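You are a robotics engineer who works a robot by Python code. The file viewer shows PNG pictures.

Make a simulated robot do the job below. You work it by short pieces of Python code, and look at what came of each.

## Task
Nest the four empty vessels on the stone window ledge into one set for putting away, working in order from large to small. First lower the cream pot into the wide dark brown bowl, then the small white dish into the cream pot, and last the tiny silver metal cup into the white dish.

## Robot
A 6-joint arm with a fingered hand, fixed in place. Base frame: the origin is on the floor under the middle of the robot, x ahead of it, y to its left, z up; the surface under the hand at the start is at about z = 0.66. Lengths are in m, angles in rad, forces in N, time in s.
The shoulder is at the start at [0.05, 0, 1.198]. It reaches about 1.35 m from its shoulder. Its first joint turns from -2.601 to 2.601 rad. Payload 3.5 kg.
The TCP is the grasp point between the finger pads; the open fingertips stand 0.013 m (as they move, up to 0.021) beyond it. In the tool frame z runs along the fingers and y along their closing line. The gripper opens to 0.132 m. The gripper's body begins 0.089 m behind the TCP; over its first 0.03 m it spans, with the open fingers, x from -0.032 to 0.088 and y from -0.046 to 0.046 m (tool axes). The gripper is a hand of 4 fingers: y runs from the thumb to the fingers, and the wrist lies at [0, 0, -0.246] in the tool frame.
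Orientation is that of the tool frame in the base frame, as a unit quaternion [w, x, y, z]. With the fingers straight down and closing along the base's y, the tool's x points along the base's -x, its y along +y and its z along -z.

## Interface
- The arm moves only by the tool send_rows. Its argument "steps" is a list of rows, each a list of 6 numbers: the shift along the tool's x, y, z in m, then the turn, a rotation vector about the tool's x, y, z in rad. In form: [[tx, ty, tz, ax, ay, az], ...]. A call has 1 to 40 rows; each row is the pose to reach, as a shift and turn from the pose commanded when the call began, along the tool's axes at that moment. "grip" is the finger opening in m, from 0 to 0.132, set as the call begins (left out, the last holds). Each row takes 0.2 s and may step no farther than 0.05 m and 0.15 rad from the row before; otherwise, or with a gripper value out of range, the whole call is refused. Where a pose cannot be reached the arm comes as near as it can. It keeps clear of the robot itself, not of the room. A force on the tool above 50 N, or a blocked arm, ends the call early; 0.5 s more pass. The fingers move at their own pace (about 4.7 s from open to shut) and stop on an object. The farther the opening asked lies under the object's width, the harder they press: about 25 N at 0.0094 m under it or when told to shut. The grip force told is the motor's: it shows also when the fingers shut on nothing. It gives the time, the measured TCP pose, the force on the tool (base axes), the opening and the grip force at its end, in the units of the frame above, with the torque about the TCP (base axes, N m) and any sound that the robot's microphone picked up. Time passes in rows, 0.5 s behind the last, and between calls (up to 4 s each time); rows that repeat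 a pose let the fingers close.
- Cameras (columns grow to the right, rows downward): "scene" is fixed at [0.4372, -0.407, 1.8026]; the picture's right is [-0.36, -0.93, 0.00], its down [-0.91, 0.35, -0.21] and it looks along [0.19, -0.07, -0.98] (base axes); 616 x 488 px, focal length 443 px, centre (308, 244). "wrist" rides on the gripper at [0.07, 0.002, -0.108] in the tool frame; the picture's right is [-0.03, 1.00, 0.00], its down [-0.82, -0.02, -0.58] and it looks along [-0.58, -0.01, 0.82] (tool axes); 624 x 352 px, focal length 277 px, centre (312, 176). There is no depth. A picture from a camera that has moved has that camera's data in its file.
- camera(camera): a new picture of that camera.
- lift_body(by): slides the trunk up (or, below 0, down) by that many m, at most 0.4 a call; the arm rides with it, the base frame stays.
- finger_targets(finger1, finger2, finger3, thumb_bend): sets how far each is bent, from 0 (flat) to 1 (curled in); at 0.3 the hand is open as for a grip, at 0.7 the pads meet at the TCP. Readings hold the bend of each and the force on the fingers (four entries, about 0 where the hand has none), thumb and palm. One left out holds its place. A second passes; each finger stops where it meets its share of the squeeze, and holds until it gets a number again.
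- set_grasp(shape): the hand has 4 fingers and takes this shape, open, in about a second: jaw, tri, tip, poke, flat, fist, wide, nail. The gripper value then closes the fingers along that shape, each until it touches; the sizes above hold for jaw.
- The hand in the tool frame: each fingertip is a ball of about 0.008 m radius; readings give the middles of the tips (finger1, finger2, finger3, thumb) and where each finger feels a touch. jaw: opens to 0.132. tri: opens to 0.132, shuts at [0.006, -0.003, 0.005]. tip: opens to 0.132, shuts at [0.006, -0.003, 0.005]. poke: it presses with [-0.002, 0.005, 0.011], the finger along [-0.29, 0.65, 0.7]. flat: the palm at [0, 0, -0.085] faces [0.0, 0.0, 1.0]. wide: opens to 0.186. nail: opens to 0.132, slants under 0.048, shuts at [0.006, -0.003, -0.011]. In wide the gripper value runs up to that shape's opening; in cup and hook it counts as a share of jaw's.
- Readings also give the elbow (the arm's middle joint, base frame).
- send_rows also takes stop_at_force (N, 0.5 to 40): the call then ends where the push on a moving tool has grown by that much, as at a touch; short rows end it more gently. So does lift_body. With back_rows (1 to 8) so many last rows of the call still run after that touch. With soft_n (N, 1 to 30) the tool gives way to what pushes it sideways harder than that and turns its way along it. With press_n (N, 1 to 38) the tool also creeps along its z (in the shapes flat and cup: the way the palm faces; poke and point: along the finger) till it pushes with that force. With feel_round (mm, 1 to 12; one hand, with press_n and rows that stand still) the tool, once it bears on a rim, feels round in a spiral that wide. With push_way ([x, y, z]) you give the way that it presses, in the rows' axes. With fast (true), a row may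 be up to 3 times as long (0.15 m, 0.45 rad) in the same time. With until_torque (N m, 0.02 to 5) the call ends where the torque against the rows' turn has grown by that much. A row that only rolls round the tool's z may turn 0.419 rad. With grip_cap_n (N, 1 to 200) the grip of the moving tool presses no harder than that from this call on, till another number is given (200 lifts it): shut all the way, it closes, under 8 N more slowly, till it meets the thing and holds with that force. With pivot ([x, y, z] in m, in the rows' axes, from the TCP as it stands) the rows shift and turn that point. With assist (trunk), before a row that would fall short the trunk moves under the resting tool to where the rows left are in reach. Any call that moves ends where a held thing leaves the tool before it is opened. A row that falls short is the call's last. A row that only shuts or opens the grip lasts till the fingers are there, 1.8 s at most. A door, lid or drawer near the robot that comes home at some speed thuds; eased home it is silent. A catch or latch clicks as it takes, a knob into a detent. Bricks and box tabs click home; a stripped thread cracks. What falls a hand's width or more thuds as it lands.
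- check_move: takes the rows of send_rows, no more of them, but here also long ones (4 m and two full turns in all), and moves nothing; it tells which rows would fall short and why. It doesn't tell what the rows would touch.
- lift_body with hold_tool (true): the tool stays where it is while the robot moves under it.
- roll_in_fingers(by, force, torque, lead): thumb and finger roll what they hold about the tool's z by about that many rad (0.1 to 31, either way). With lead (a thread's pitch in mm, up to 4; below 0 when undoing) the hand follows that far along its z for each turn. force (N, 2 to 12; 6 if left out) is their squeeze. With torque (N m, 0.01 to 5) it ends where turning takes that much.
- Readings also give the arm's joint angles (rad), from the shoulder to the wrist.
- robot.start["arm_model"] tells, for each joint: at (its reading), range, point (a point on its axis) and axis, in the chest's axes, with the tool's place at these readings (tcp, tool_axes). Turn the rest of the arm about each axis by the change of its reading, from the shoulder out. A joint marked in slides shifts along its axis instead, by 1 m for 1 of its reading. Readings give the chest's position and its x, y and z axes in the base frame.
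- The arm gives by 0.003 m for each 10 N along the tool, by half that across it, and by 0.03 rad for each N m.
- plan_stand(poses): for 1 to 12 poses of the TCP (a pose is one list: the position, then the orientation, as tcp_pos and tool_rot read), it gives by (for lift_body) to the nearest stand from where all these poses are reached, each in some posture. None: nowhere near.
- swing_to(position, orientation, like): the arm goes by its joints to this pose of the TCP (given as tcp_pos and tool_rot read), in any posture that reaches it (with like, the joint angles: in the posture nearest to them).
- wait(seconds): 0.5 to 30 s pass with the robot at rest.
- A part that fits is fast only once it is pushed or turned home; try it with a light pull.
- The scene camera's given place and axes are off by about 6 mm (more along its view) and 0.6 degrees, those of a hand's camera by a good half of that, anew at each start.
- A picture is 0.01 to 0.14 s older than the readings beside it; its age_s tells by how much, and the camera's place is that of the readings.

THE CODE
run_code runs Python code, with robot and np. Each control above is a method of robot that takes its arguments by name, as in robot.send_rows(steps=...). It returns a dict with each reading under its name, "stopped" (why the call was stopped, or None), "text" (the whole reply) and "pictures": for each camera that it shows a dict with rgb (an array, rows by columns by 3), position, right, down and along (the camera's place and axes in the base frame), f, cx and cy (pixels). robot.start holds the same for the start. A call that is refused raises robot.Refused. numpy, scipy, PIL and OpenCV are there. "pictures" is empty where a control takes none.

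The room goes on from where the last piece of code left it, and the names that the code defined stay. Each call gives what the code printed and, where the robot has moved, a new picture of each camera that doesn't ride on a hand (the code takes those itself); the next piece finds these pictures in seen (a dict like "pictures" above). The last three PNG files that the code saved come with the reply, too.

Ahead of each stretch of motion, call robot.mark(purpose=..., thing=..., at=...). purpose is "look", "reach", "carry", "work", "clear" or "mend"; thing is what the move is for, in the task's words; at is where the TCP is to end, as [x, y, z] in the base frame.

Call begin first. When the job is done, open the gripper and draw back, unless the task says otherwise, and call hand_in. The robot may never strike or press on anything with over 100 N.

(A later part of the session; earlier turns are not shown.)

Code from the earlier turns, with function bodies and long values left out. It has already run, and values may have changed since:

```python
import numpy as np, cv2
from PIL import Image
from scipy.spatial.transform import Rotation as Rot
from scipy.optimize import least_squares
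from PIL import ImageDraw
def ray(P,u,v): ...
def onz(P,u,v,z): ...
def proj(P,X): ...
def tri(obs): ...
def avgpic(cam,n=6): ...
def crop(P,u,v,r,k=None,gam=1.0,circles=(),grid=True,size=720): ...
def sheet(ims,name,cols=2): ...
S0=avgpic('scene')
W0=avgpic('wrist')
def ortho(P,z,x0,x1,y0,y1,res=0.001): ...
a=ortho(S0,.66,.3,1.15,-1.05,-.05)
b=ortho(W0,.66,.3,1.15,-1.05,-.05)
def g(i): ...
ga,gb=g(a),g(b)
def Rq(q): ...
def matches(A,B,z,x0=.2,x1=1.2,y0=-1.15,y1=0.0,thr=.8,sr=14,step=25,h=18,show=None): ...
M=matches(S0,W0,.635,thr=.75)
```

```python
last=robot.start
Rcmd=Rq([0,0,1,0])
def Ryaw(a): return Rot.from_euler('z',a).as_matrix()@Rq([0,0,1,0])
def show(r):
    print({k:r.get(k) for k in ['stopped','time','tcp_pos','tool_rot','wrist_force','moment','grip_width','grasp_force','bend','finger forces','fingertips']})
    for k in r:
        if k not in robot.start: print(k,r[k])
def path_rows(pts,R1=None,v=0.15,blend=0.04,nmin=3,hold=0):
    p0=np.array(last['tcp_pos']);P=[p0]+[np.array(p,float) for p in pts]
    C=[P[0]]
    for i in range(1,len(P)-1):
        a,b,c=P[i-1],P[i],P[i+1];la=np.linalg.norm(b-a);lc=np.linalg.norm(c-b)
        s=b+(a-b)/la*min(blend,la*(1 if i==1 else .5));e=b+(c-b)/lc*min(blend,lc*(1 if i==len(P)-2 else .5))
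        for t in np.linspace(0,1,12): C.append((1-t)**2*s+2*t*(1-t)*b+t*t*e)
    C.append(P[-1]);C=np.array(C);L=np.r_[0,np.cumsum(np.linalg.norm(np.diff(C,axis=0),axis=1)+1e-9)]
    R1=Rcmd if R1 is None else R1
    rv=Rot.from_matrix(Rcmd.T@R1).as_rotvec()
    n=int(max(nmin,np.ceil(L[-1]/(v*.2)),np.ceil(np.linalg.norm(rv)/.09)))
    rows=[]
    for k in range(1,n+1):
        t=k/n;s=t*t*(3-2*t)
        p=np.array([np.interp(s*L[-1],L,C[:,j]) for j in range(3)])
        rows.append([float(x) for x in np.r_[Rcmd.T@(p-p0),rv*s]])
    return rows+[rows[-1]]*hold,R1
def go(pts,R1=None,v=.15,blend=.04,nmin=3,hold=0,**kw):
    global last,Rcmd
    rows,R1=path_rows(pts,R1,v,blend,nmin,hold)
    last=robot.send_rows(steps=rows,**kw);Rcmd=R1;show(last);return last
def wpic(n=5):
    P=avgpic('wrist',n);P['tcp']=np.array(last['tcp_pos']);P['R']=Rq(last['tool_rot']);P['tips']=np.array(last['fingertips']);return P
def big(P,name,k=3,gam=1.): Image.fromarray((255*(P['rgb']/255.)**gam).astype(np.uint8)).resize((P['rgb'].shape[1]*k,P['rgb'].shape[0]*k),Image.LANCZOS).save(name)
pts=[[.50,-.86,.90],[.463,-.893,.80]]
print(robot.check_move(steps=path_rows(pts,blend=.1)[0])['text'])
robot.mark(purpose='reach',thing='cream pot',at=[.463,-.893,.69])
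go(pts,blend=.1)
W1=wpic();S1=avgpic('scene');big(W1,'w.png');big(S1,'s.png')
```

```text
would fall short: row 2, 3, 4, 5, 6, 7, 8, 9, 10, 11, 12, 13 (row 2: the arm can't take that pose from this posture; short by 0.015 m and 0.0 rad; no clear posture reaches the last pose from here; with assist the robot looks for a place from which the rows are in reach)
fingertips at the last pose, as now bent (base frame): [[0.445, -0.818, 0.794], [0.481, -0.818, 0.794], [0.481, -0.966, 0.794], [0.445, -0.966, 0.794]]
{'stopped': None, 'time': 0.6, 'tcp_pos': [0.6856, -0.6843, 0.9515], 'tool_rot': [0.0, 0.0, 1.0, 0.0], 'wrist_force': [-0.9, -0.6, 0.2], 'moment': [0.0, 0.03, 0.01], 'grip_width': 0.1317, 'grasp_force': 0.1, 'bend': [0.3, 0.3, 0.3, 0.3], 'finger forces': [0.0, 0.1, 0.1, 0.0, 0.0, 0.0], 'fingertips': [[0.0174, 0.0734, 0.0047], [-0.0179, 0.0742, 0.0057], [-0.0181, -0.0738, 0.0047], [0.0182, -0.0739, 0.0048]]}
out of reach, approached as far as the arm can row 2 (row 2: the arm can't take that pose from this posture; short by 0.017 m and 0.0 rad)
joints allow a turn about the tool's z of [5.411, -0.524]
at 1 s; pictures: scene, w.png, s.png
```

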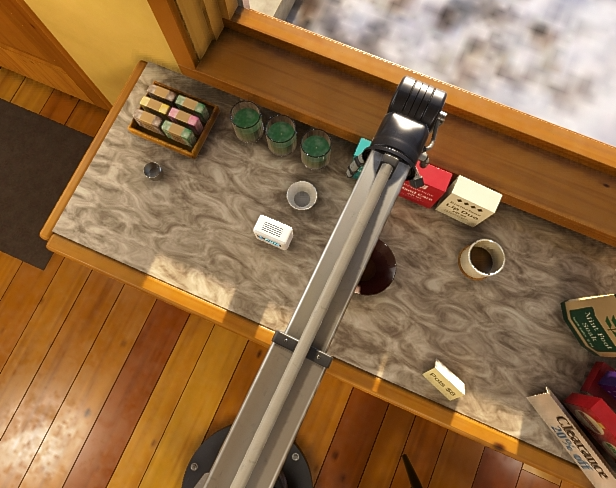

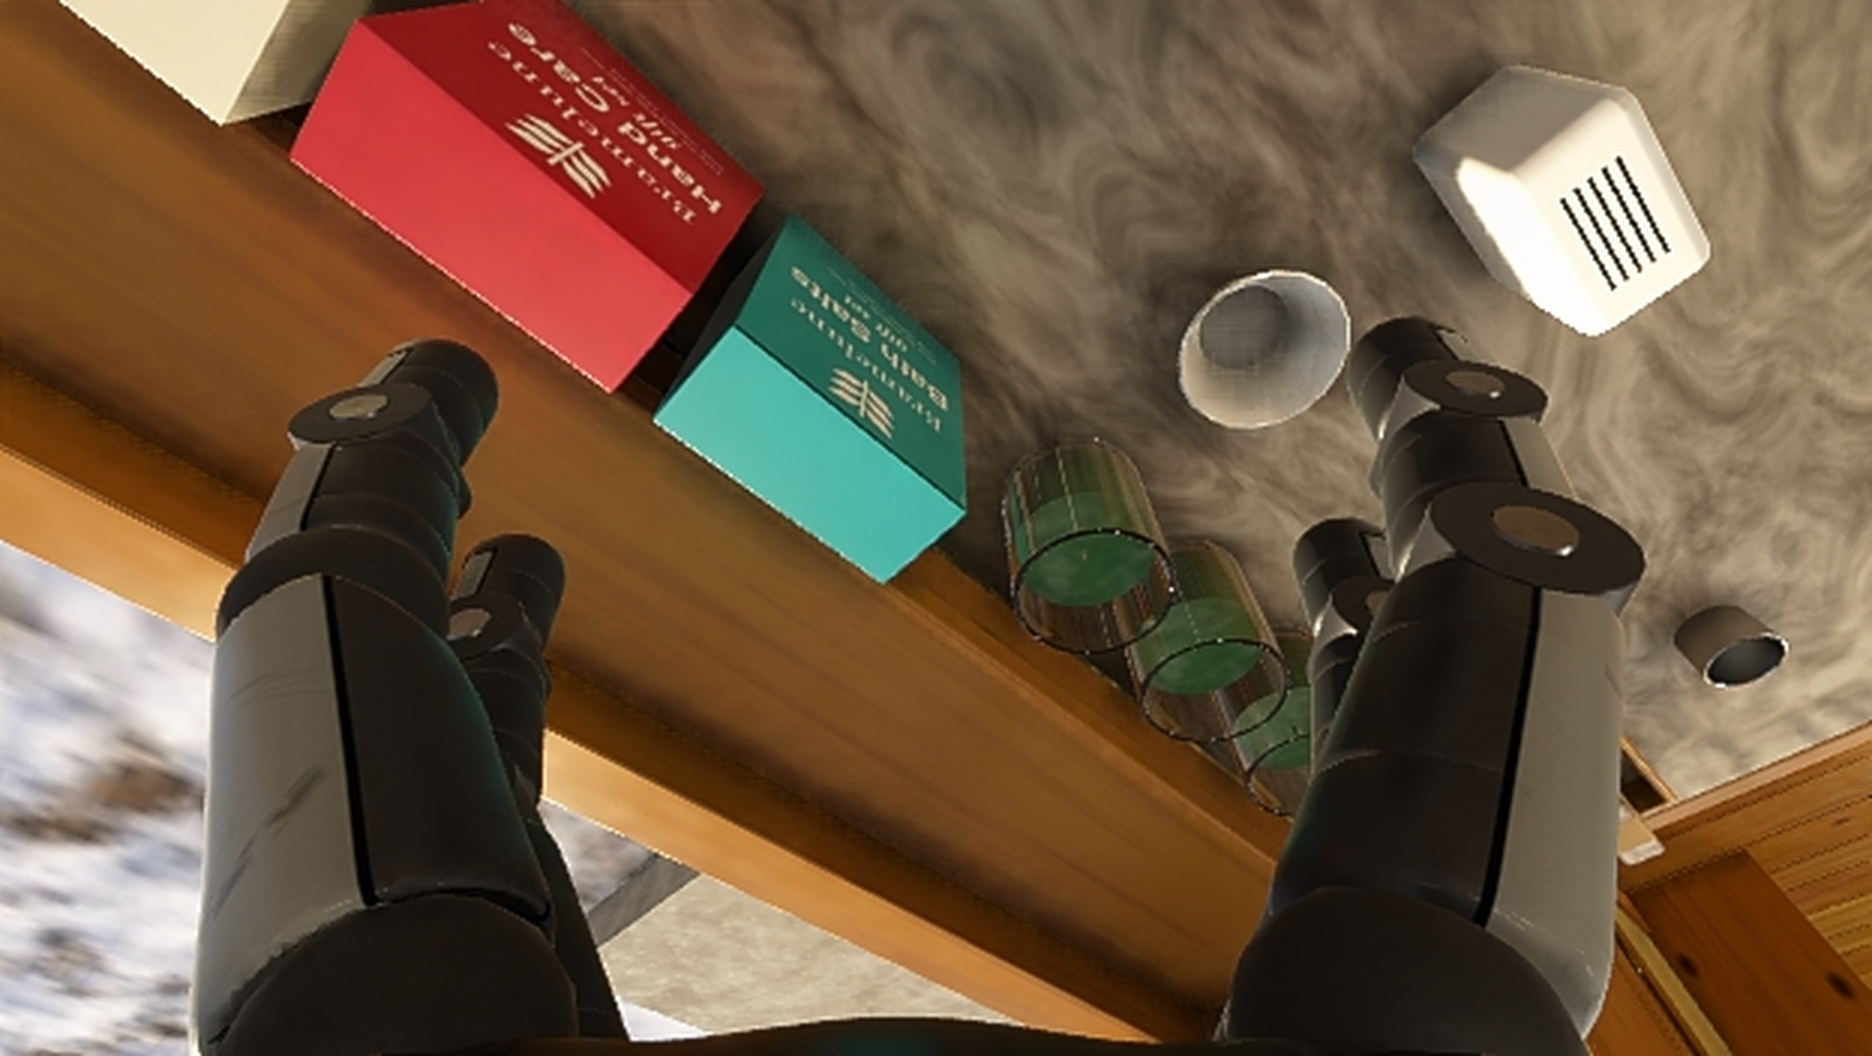

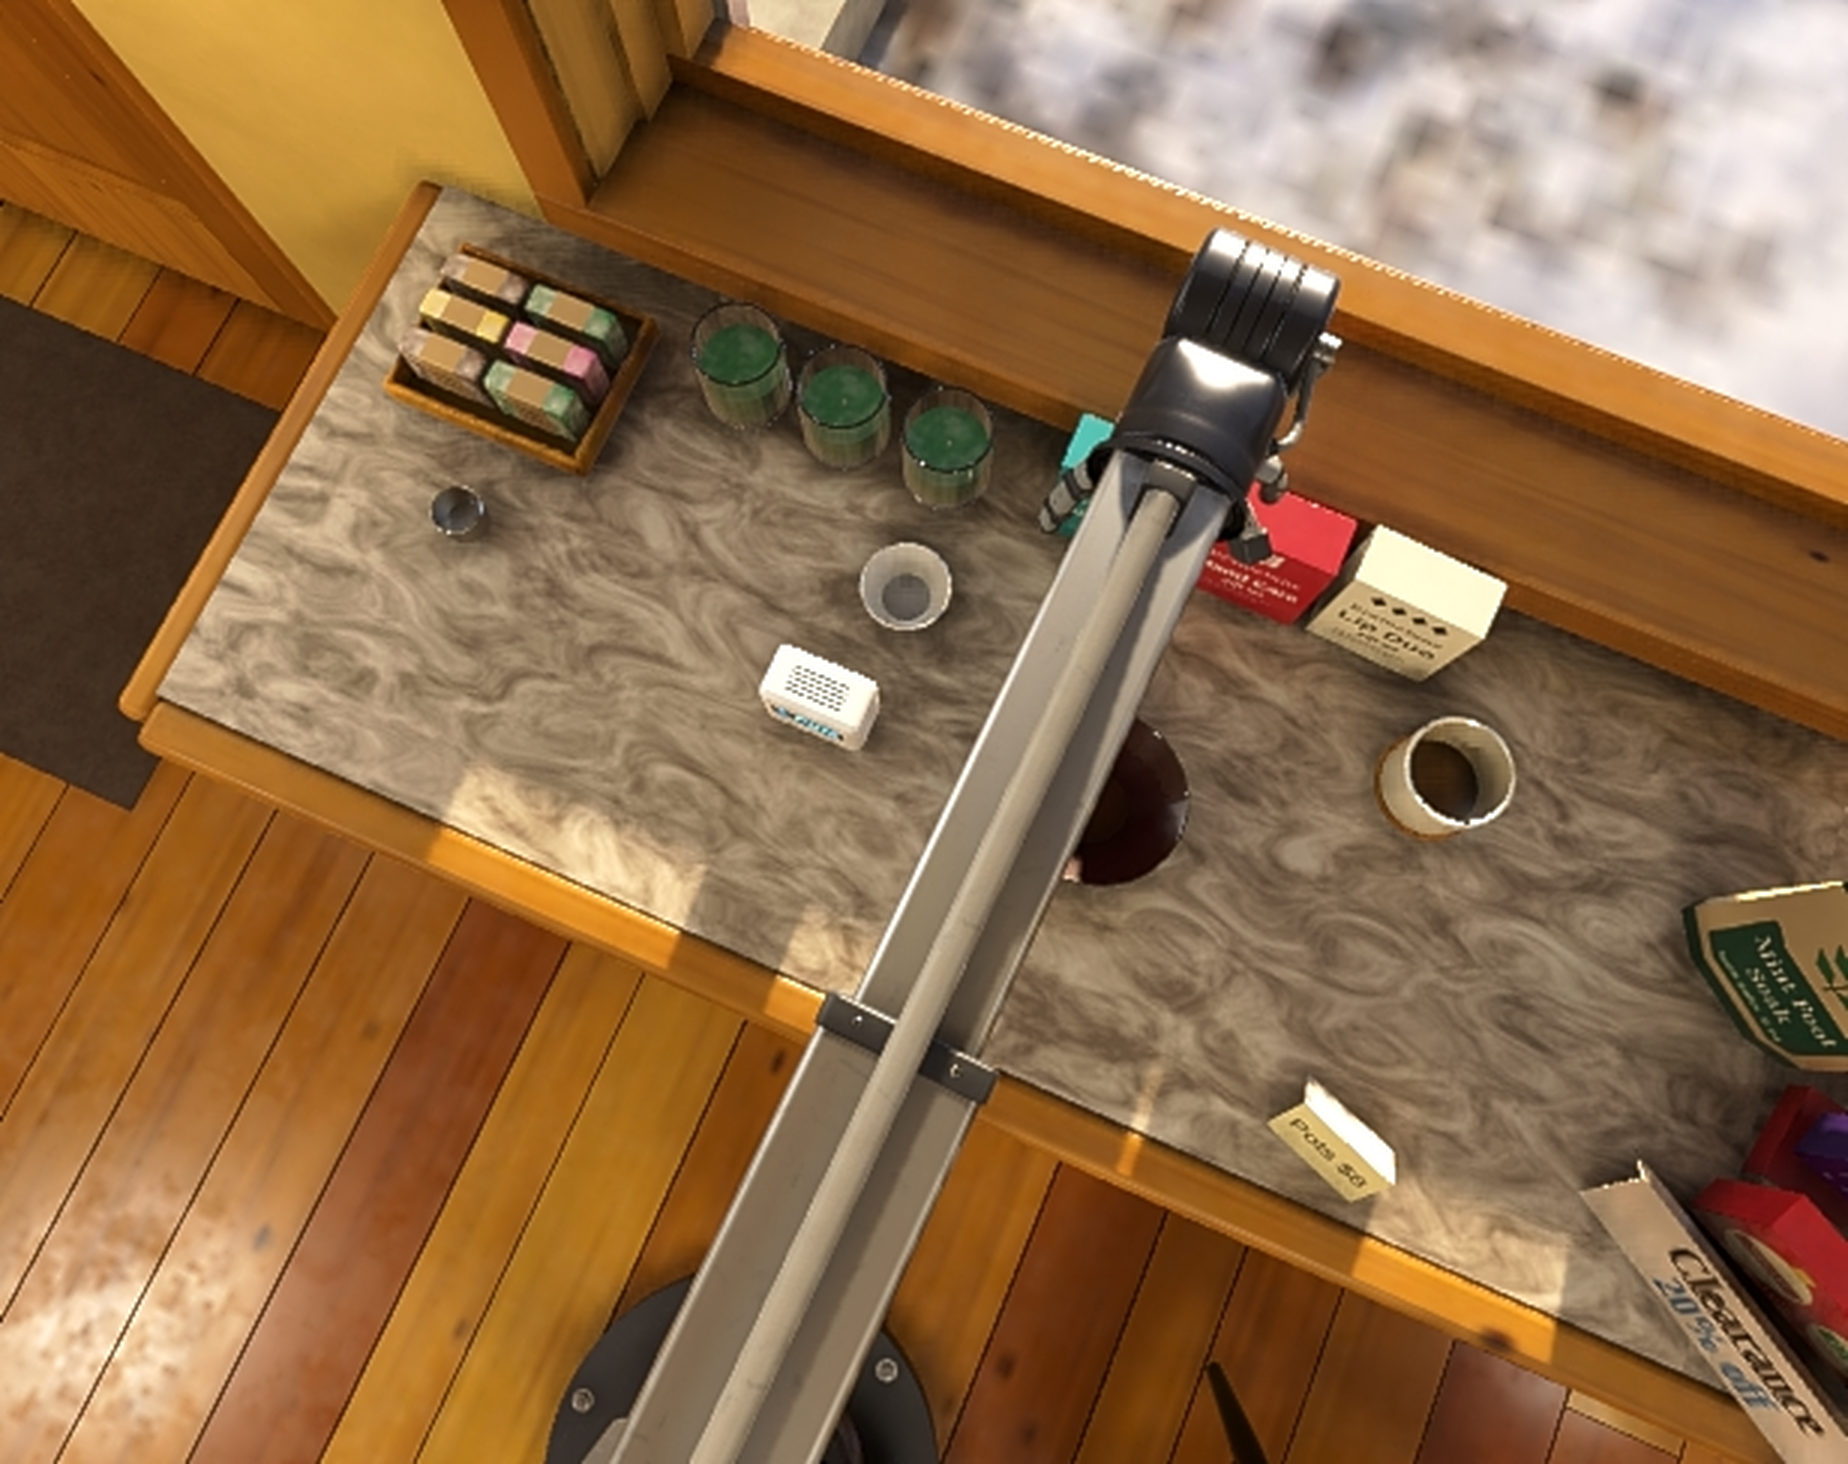

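```python
print(last['text'])
for st in ([[0,0,.002,0,0,0]],[[0,0,.01,0,0,0]],[[0,0,.03,0,0,0]],[[0,0,.1,0,0,0]],[[0,0,-.01,0,0,0]],[[0,0,-.05,0,0,0]],[[.02,-.02,0,0,0,0]],[[.22,-.21,0,0,0,0]],[[.22,-.21,0,0,0,.5]],[[.02,0,0,0,0,0]],[[0,-.02,0,0,0,0]],[[0,.02,0,0,0,0]]):
    print(st,robot.check_move(steps=st)['text'].split('\n')[0])
for z in (.95,.9,.8,.69):
    print(z,robot.plan_stand(poses=[[.463,-.893,z,0,0,1,0]])['text'])
```

```text
time: 0.6
tcp_pos: [0.6856, -0.6843, 0.9515]
tool_rot: [0.0, 0.0, 1.0, 0.0]
wrist_force: [-0.9, -0.6, 0.2]
moment: [0.0, 0.03, 0.01]
grip_width: 0.1317
grasp_force: 0.1
shape: jaw
bend: [0.3, 0.3, 0.3, 0.3]
finger forces: [0.0, 0.1, 0.1, 0.0, 0.0, 0.0]
fingertips: [[0.0174, 0.0734, 0.0047], [-0.0179, 0.0742, 0.0057], [-0.0181, -0.0738, 0.0047], [0.0182, -0.0739, 0.0048]]
joint angles: [0.822, 0.0, 0.192, 0.262, 0.0, -1.571, -2.393]
elbow: [0.6175, -0.61, 1.1952]
out of reach, approached as far as the arm can: row 2 (row 2: the arm can't take that pose from this posture; short by 0.017 m and 0.0 rad)
joints allow a turn about the tool's z of: [5.411, -0.524]
trunk travel left (down, up): [-0.863, 0.107]
chest position: [0.001, -0.0001, 1.1977]
chest axes: [[1.0, 0.0, 0.0], [0.0, 1.0, 0.0001], [0.0, -0.0001, 1.0]]
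[[0, 0, 0.002, 0, 0, 0]] every row is in reach
[[0, 0, 0.01, 0, 0, 0]] would fall short: row 1 (row 1: the arm can't take that pose from this posture; short by 0.01 m and 0.0 rad; no clear posture reaches the last pose from here; with assist the robot looks for a place from which the rows are in reach)
[[0, 0, 0.03, 0, 0, 0]] would fall short: row 1 (row 1: the arm can't take that pose from this posture; short by 0.029 m and 0.0 rad; no clear posture reaches the last pose from here; with assist the robot looks for a place from which the rows are in reach)
[[0, 0, 0.1, 0, 0, 0]] would fall short: row 1 (row 1: the arm can't take that pose from this posture; short by 0.099 m and 0.0 rad; the last pose is in reach with the trunk moved by -0.1 m; with assist the robot looks for a place from which the rows are in reach)
[[0, 0, -0.01, 0, 0, 0]] would fall short: row 1 (row 1: the arm can't take that pose from this posture; short by 0.01 m and 0.0 rad; no clear posture reaches the last pose from here; with assist the robot looks for a place from which the rows are in reach)
[[0, 0, -0.05, 0, 0, 0]] would fall short: row 1 (row 1: the arm can't take that pose from this posture; short by 0.051 m and 0.0 rad; the last pose is in reach with the trunk moved by 0.05 m; with assist the robot looks for a place from which the rows are in reach)
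[[0.02, -0.02, 0, 0, 0, 0]] every row is in reach
[[0.22, -0.21, 0, 0, 0, 0]] every row is in reach
[[0.22, -0.21, 0, 0, 0, 0.5]] every row is in reach
[[0.02, 0, 0, 0, 0, 0]] every row is in reach
[[0, -0.02, 0, 0, 0, 0]] every row is in reach
[[0, 0.02, 0, 0, 0, 0]] every row is in reach
0.95 by: None
0.9 by: None
0.8 by: None
0.69 by: None
at 1 s; pictures: scene
```

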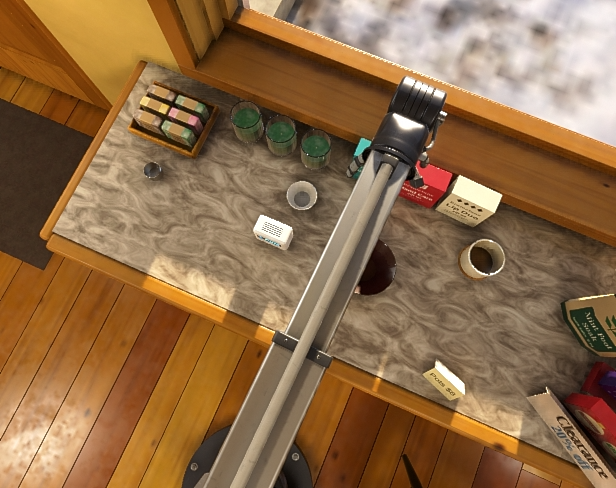

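```python
def flat(pts): return [[p[0],p[1],last['tcp_pos'][2]] for p in pts]
def goxy(pts,R1=None,v=.15,blend=.04,nmin=3,hold=0,**kw):
    rows,_=path_rows(flat(pts),R1,v,blend,nmin,hold)
    t=robot.check_move(steps=rows)['text'];print(t)
    assert t.startswith('every row')
    return go(flat(pts),R1,v,blend,nmin,hold,**kw)
def toz(z,**kw):
    global last
    last=robot.lift_body(by=float(z-last['tcp_pos'][2]),**kw);show(last);return last
robot.mark(purpose='reach',thing='cream pot',at=[.463,-.893,.69])
goxy([[.460,-.893]])
W1=wpic();S1=avgpic('scene');big(W1,'w.png');big(S1,'s.png')
```

```text
every row is in reach
fingertips at the last pose, as now bent (base frame): [[0.442, -0.82, 0.948], [0.478, -0.82, 0.948], [0.478, -0.968, 0.948], [0.442, -0.968, 0.948]]
{'stopped': None, 'time': 3.3, 'tcp_pos': [0.4598, -0.894, 0.952], 'tool_rot': [0.0, 0.0, 1.0, 0.0], 'wrist_force': [-0.2, -0.2, 1.2], 'moment': [0.02, 0.0, -0.01], 'grip_width': 0.1317, 'grasp_force': 0.0, 'bend': [0.3, 0.3, 0.3, 0.3], 'finger forces': [0.1, 0.1, 0.1, 0.0, 0.0, 0.0], 'fingertips': [[0.0174, 0.0734, 0.0047], [-0.0179, 0.0742, 0.0057], [-0.0181, -0.0738, 0.0047], [0.0182, -0.0739, 0.0048]]}
joints allow a turn about the tool's z of [5.585, -0.175]
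at 3 s; pictures: scene, w.png, s.png
```

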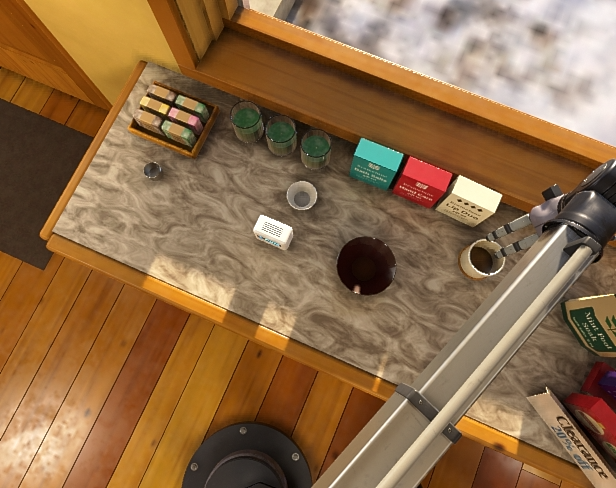

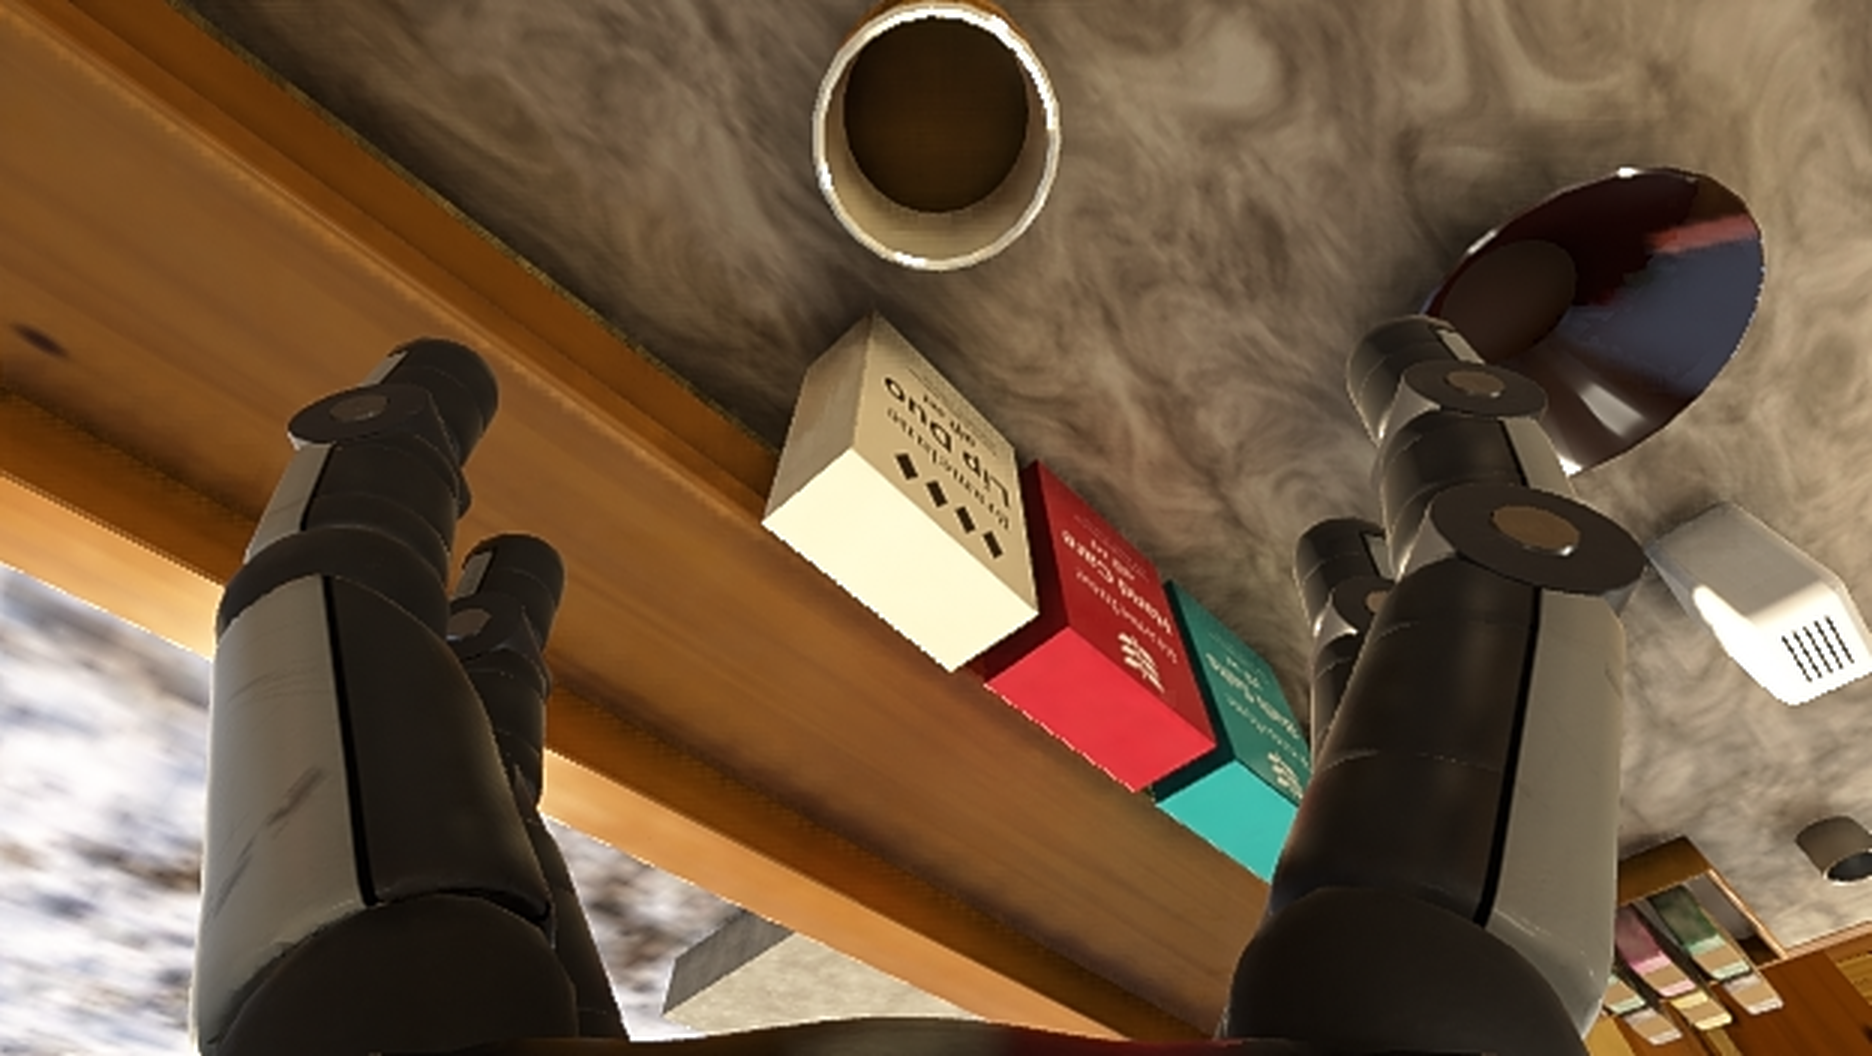

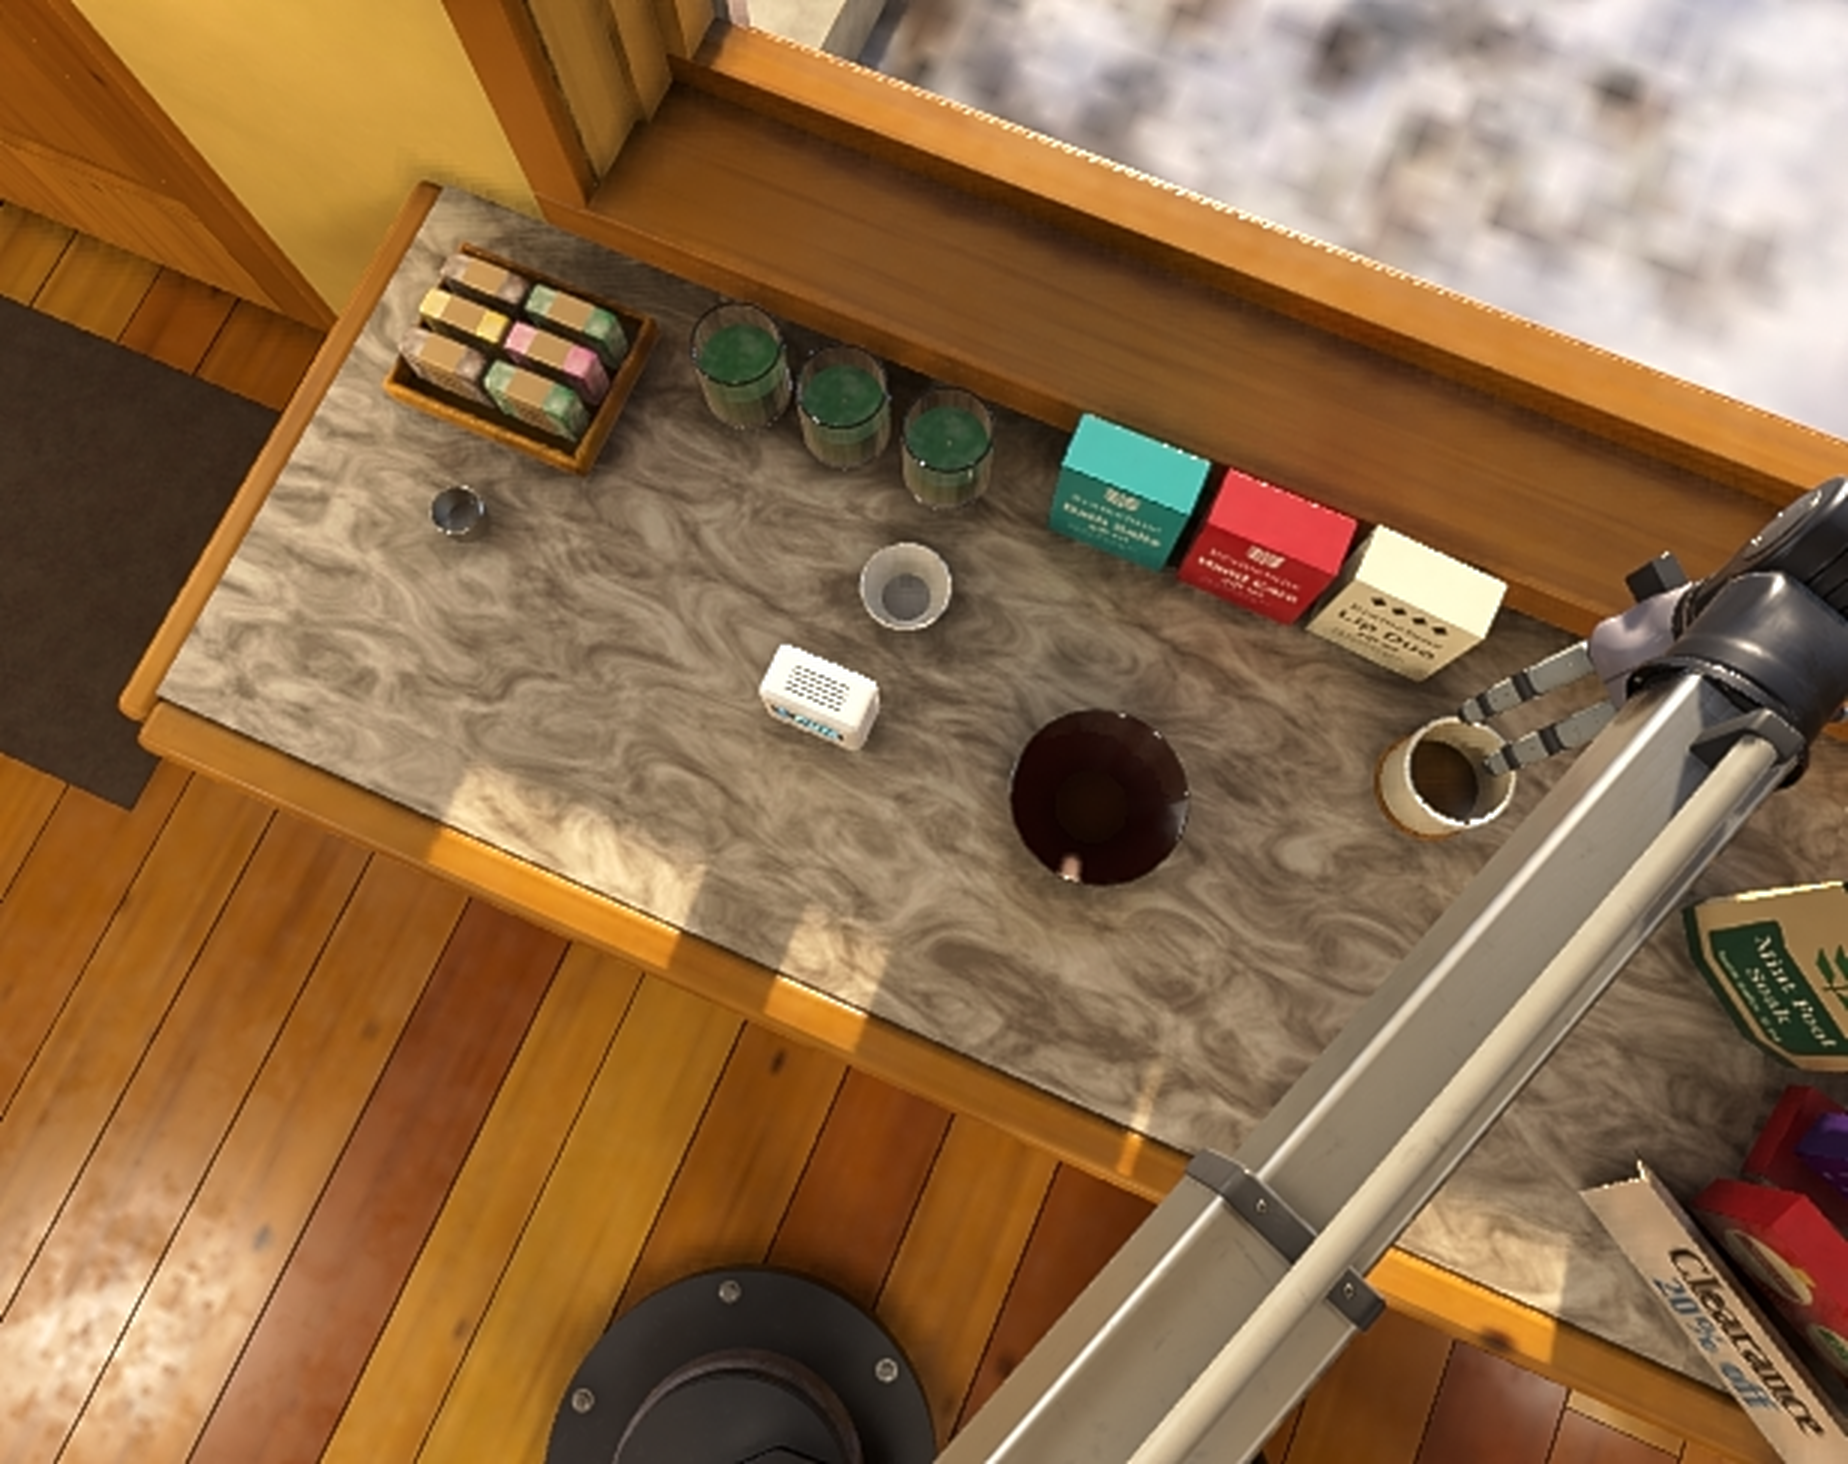

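```python
def corr(P,x):
    Q=dict(P);A=np.stack([P['right'],P['down'],P['along']],1)
    if 'tcp' in P:
        Q['position']=np.array(P['position'])+P['R']@x[6:9];A=A@Rot.from_rotvec(x[9:12]).as_matrix();Q['f']=P['f']*(1+x[14])
    else:
        Q['position']=np.array(P['position'])+x[0:3];A=A@Rot.from_rotvec(x[3:6]).as_matrix();Q['f']=P['f']*(1+x[13])
    Q['right'],Q['down'],Q['along']=A.T;return Q
PAIRS=[]
def addpair(A,B,x=None,**kw):
    x=np.r_[np.zeros(12),.638,0,0] if x is None else x
    M=matches(corr(A,x),corr(B,x),x[12],**kw);print('matches',len(M))
    if M: PAIRS.append((A,B,np.array([m[0] for m in M]),np.array([m[1] for m in M])))
def onzv(P,uv,z):
    uv=np.atleast_2d(uv);d=P['along']+np.outer((uv[:,0]-P['cx'])/P['f'],P['right'])+np.outer((uv[:,1]-P['cy'])/P['f'],P['down'])
    return P['position']+d*((z-P['position'][2])/d[:,2])[:,None]
sig=np.r_[.005,.005,.008,[.008]*3,[.003]*3,[.005]*3,1,.002,.002]
def res(x):
    r=[(x-np.r_[np.zeros(12),.64,0,0])/sig]
    for A,B,a,b in PAIRS: r.append(((onzv(corr(A,x),a,x[12])-onzv(corr(B,x),b,x[12]))[:,:2]/.0006).ravel())
    return np.concatenate(r)
def solve(x):
    o=least_squares(res,x,loss='cauchy',f_scale=1.5,x_scale=sig.clip(0,.01));r=res(o.x)[15:]
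    print(o.x.round(4),'median mm',np.median(abs(r))*.6);print('sd',np.sqrt(np.diag(np.linalg.inv(o.jac.T@o.jac))).round(4));return o.x
for A,B in((S1,W0),(S1,W1),(W0,W1)): addpair(A,B,thr=.88,sr=18)
X=solve(np.r_[np.zeros(12),.64,0,0])
PAIRS.clear()
for A,B in((S1,W0),(S1,W1),(S0,W1),(W0,W1)): addpair(A,B,X,thr=.88,sr=6,step=20)
X=solve(X)
sheet([crop(W1,312,45,45,gam=.7),crop(W1,530,105,60,gam=.7),crop(S1,367,266,36,gam=.5),crop(W1,604,284,20)],'a.png')
```

```text
matches 73
matches 70
matches 7
[-1.600e-03 -5.900e-03 -2.000e-03 -1.100e-03 -6.000e-04  1.180e-02
 -5.000e-04  1.400e-03 -3.000e-04 -1.500e-03  4.200e-03 -1.900e-03
  6.567e-01  1.000e-04  2.000e-04] median mm 0.232346307312975
sd [0.0033 0.004  0.0036 0.0026 0.0014 0.0004 0.0027 0.0034 0.0029 0.001
 0.0009 0.0006 0.0029 0.0019 0.0019]
matches 108
matches 113
matches 107
matches 12
[-5.000e-04 -4.300e-03 -1.600e-03 -1.800e-03  1.100e-03  1.210e-02
 -2.000e-04  1.300e-03 -2.000e-04 -1.100e-03  4.500e-03 -1.500e-03
  6.567e-01  1.000e-04  4.000e-04] median mm 0.14460516178782523
sd [0.003  0.0033 0.0035 0.0019 0.0009 0.0003 0.0026 0.0031 0.0028 0.0007
 0.0007 0.0004 0.0029 0.0019 0.0017]
at 3 s; pictures: a.png
```

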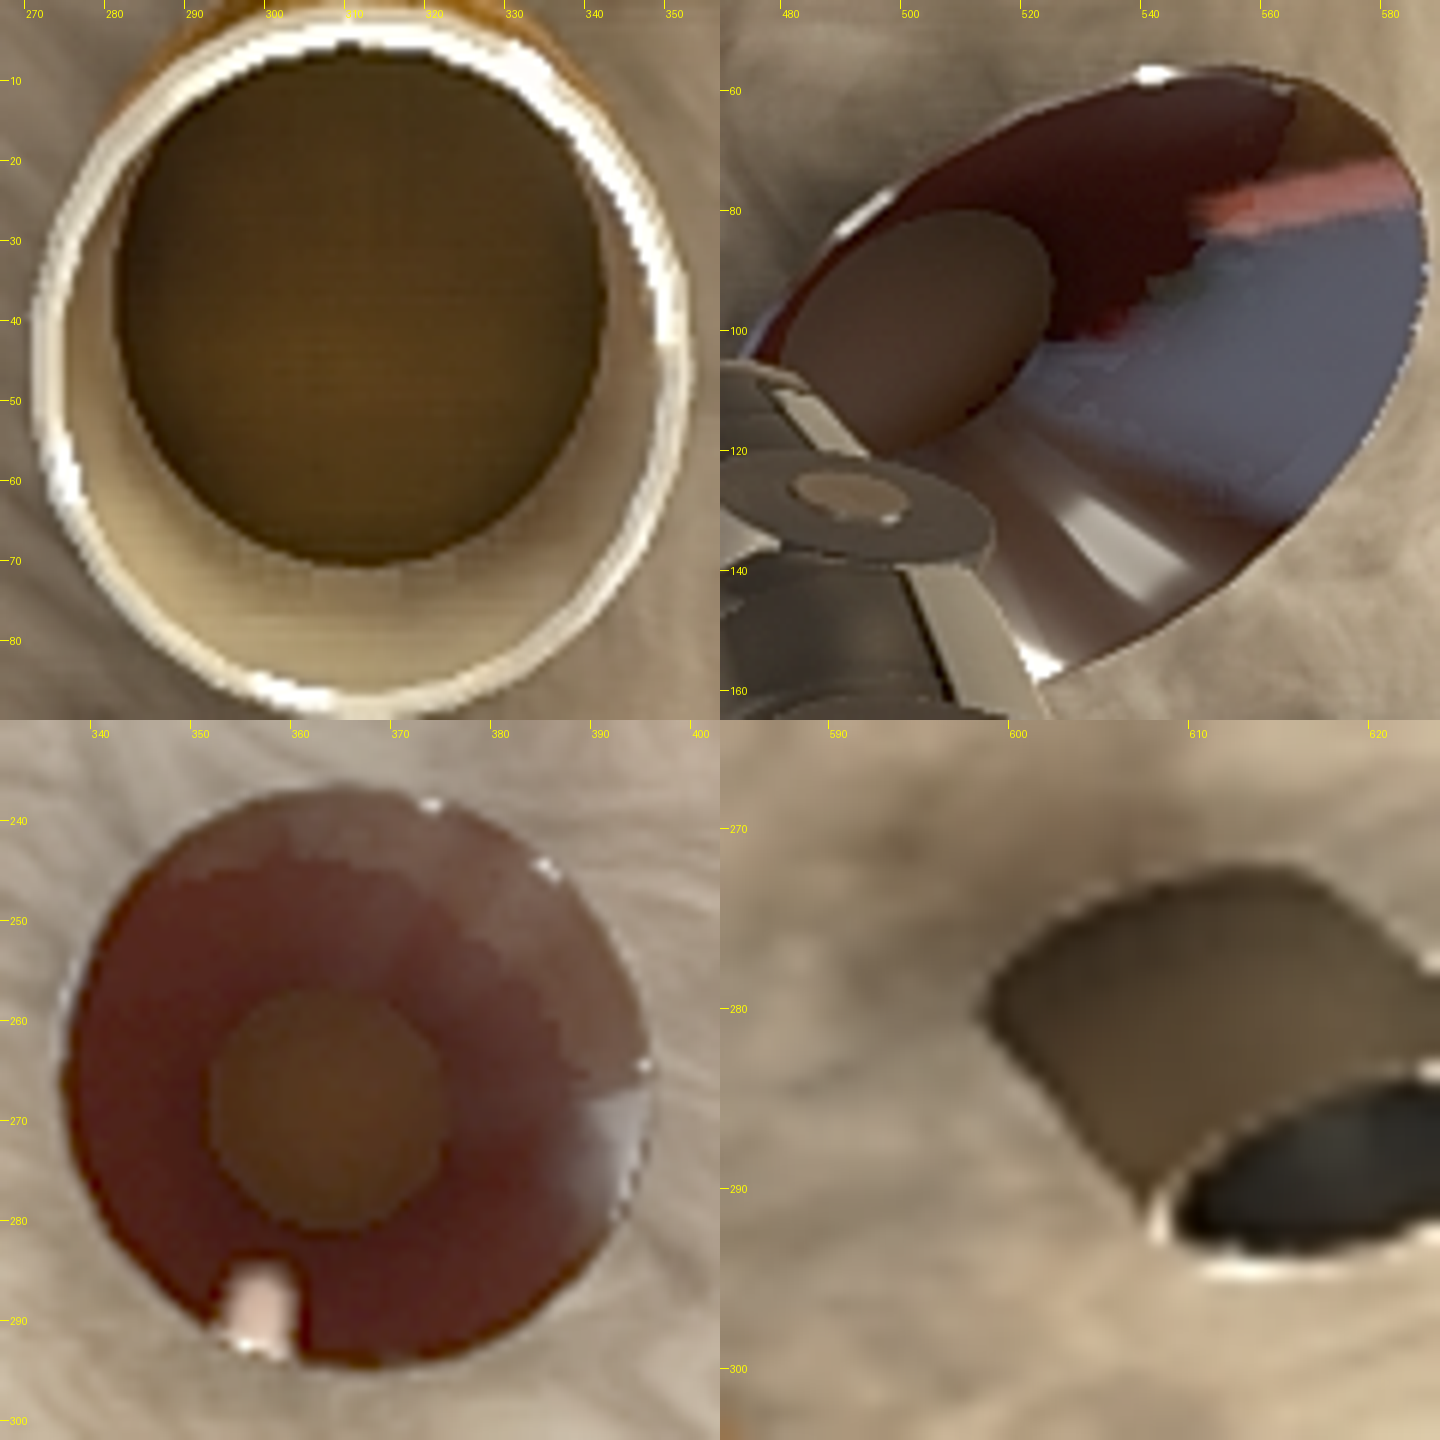

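```python
def cp(u,v,r,pts,ox=0,oy=0,size=720):
    k=size//(2*r);return np.array([[int(u-r)+(a-ox)/k,int(v-r)+(b-oy)/k] for a,b in pts])
def fitc(obs,c0,fix={},name=''):
    def f(c):
        c=c.copy()
        for k,v in fix.items(): c[k]=v
        return np.concatenate([np.linalg.norm(onzv(corr(P,X),uv,c[2])[:,:2]-c[:2],axis=1)-c[3] for P,uv in obs])*1000
    o=least_squares(f,np.array(c0,float),x_scale=.01);c=o.x
    for k,v in fix.items(): c[k]=v
    print(name,c.round(4),'rms mm',np.sqrt(np.mean(o.fun**2)).round(2));return c
OB={}
OB['pot_out']=[(S0,cp(482,259,30,[(192,320),(637,365),(395,118),(440,563),(250,178),(575,507),(560,190),(260,490)])),(W1,cp(312,45,45,[(31,360),(692,360),(360,6),(360,720),(130,112),(600,120),(125,610),(595,612)]))]
OB['pot_in']=[(S0,cp(482,259,30,[(218,320),(614,365),(395,144),(425,536),(262,208),(555,487),(545,208),(280,468)])),(W1,cp(312,45,45,[(64,360),(659,360),(370,48),(360,688),(150,148),(575,150),(150,590),(572,590)]))]
OB['pot_floor']=[(S0,cp(482,259,30,[(300,215),(400,245),(465,315),(490,400),(475,485)])),(W1,cp(312,45,45,[(114,290),(607,290),(360,568),(185,485),(535,485),(135,180)]))]
OB['bowl_rim']=[(S1,cp(367,266,36,[(58,1080),(655,1080),(350,785),(370,1372),(140,872),(560,865),(150,1290),(575,1287)],0,720)),(W1,cp(530,105,60,[(755,330),(900,183),(1050,102),(1220,65),(1380,130),(1430,270),(1370,440),(1250,565),(1100,657)],720,0))]
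OB['bowl_floor']=[(S1,cp(367,266,36,[(207,1110),(450,1110),(325,987),(330,1230)],0,720)),(W1,cp(530,105,60,[(785,340),(860,250),(975,209),(1053,280),(1010,380),(900,450)],720,0))]
OB['dish_rim']=[(S0,cp(302,195,24,[(128,1090),(590,1090),(360,868),(355,1307),(195,935),(522,935),(195,1245),(520,1245)],0,720)),(W0,cp(419,113,40,[(106,420),(625,310),(420,124),(300,604),(230,185),(560,170),(160,550),(500,530)]))]
OB['dish_floor']=[(S0,cp(302,195,24,[(240,1140),(482,1140),(360,1022),(358,1258)],0,720)),(W0,cp(419,113,40,[(170,320),(432,270),(330,172),(225,215),(215,410),(400,360)]))]
OB['cup_rim']=[(S0,cp(153,170,18,[(882,1095),(1060,912),(1222,1060),(1050,1238),(935,1210),(1175,945)],720,720)),(W0,cp(576,213,30,[(982,480),(1070,538),(1312,370),(1230,325),(1060,378),(1220,480)],720,0)),(W1,cp(604,284,20,[(1152,1225),(1270,1272),(1420,1068),(1260,1115),(1420,1238)],720,720))]
OB['cup_base']=[(S0,cp(153,170,18,[(1280,1140),(1120,1298),(1230,1250)],720,720)),(W0,cp(576,213,30,[(853,345),(890,280),(970,225),(1070,203),(1115,210)],720,0)),(W1,cp(604,284,20,[(982,1010),(1040,935),(1140,885),(1260,862)],720,720))]
OB['pot_base']=[(S0,cp(482,259,30,[(70,380),(105,260),(200,192),(130,540),(300,618),(400,590)]))]
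C0=dict(pot_out=[.46,-.89,.72,.045],pot_in=[.46,-.89,.72,.04],pot_floor=[.46,-.89,.66,.04],bowl_rim=[.55,-.61,.72,.07],bowl_floor=[.55,-.61,.66,.03],dish_rim=[.78,-.52,.69,.04],dish_floor=[.78,-.52,.66,.02],cup_rim=[1,-.17,.69,.02],cup_base=[1,-.17,.657,.02])
C={k:fitc(OB[k],C0[k],name=k) for k in C0}
fitc(OB['pot_base'],[.46,-.89,.657,.047],{2:.657},'potbase');fitc(OB['cup_base'],C0['cup_base'],{2:.657},'cupbase')
```

```text
pot_out [ 0.4544 -0.889   0.7259  0.0458] rms mm 0.32
pot_in [ 0.4542 -0.8889  0.7273  0.0406] rms mm 0.39
pot_floor [ 0.4533 -0.8889  0.6664  0.0397] rms mm 0.27
bowl_rim [ 0.5447 -0.6088  0.7128  0.0741] rms mm 0.59
bowl_floor [ 0.5448 -0.6082  0.6602  0.0314] rms mm 0.47
dish_rim [ 0.7805 -0.5277  0.6896  0.0401] rms mm 0.39
dish_floor [ 0.7806 -0.5278  0.6587  0.0218] rms mm 0.34
cup_rim [ 0.9958 -0.1818  0.6864  0.0229] rms mm 0.93
cup_base [ 0.996  -0.1807  0.6554  0.0208] rms mm 0.45
potbase [ 0.4543 -0.8885  0.657   0.048 ] rms mm 0.48
cupbase [ 0.9946 -0.1826  0.657   0.0208] rms mm 0.92
at 3 s; pictures: none, as the robot has not moved
```

```python
robot.mark(purpose='reach',thing='cream pot',at=[.4543,-.8888,.715])
toz(.715)
W2=wpic();big(W2,'w.png',gam=.8)
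```

```text
{'stopped': None, 'time': 6.5, 'tcp_pos': [0.4595, -0.8919, 0.7134], 'tool_rot': [0.0, 0.0, 1.0, 0.001], 'wrist_force': [0.4, -0.1, 1.0], 'moment': [0.02, -0.02, 0.0], 'grip_width': 0.1316, 'grasp_force': 0.1, 'bend': [0.3, 0.31, 0.3, 0.3], 'finger forces': [0.1, 0.0, 0.0, 0.0, 0.0, 0.0], 'fingertips': [[0.0174, 0.0734, 0.0047], [-0.0178, 0.0725, 0.0059], [-0.0181, -0.0738, 0.0047], [0.0182, -0.0739, 0.0048]]}
at 7 s; pictures: scene, w.png
```

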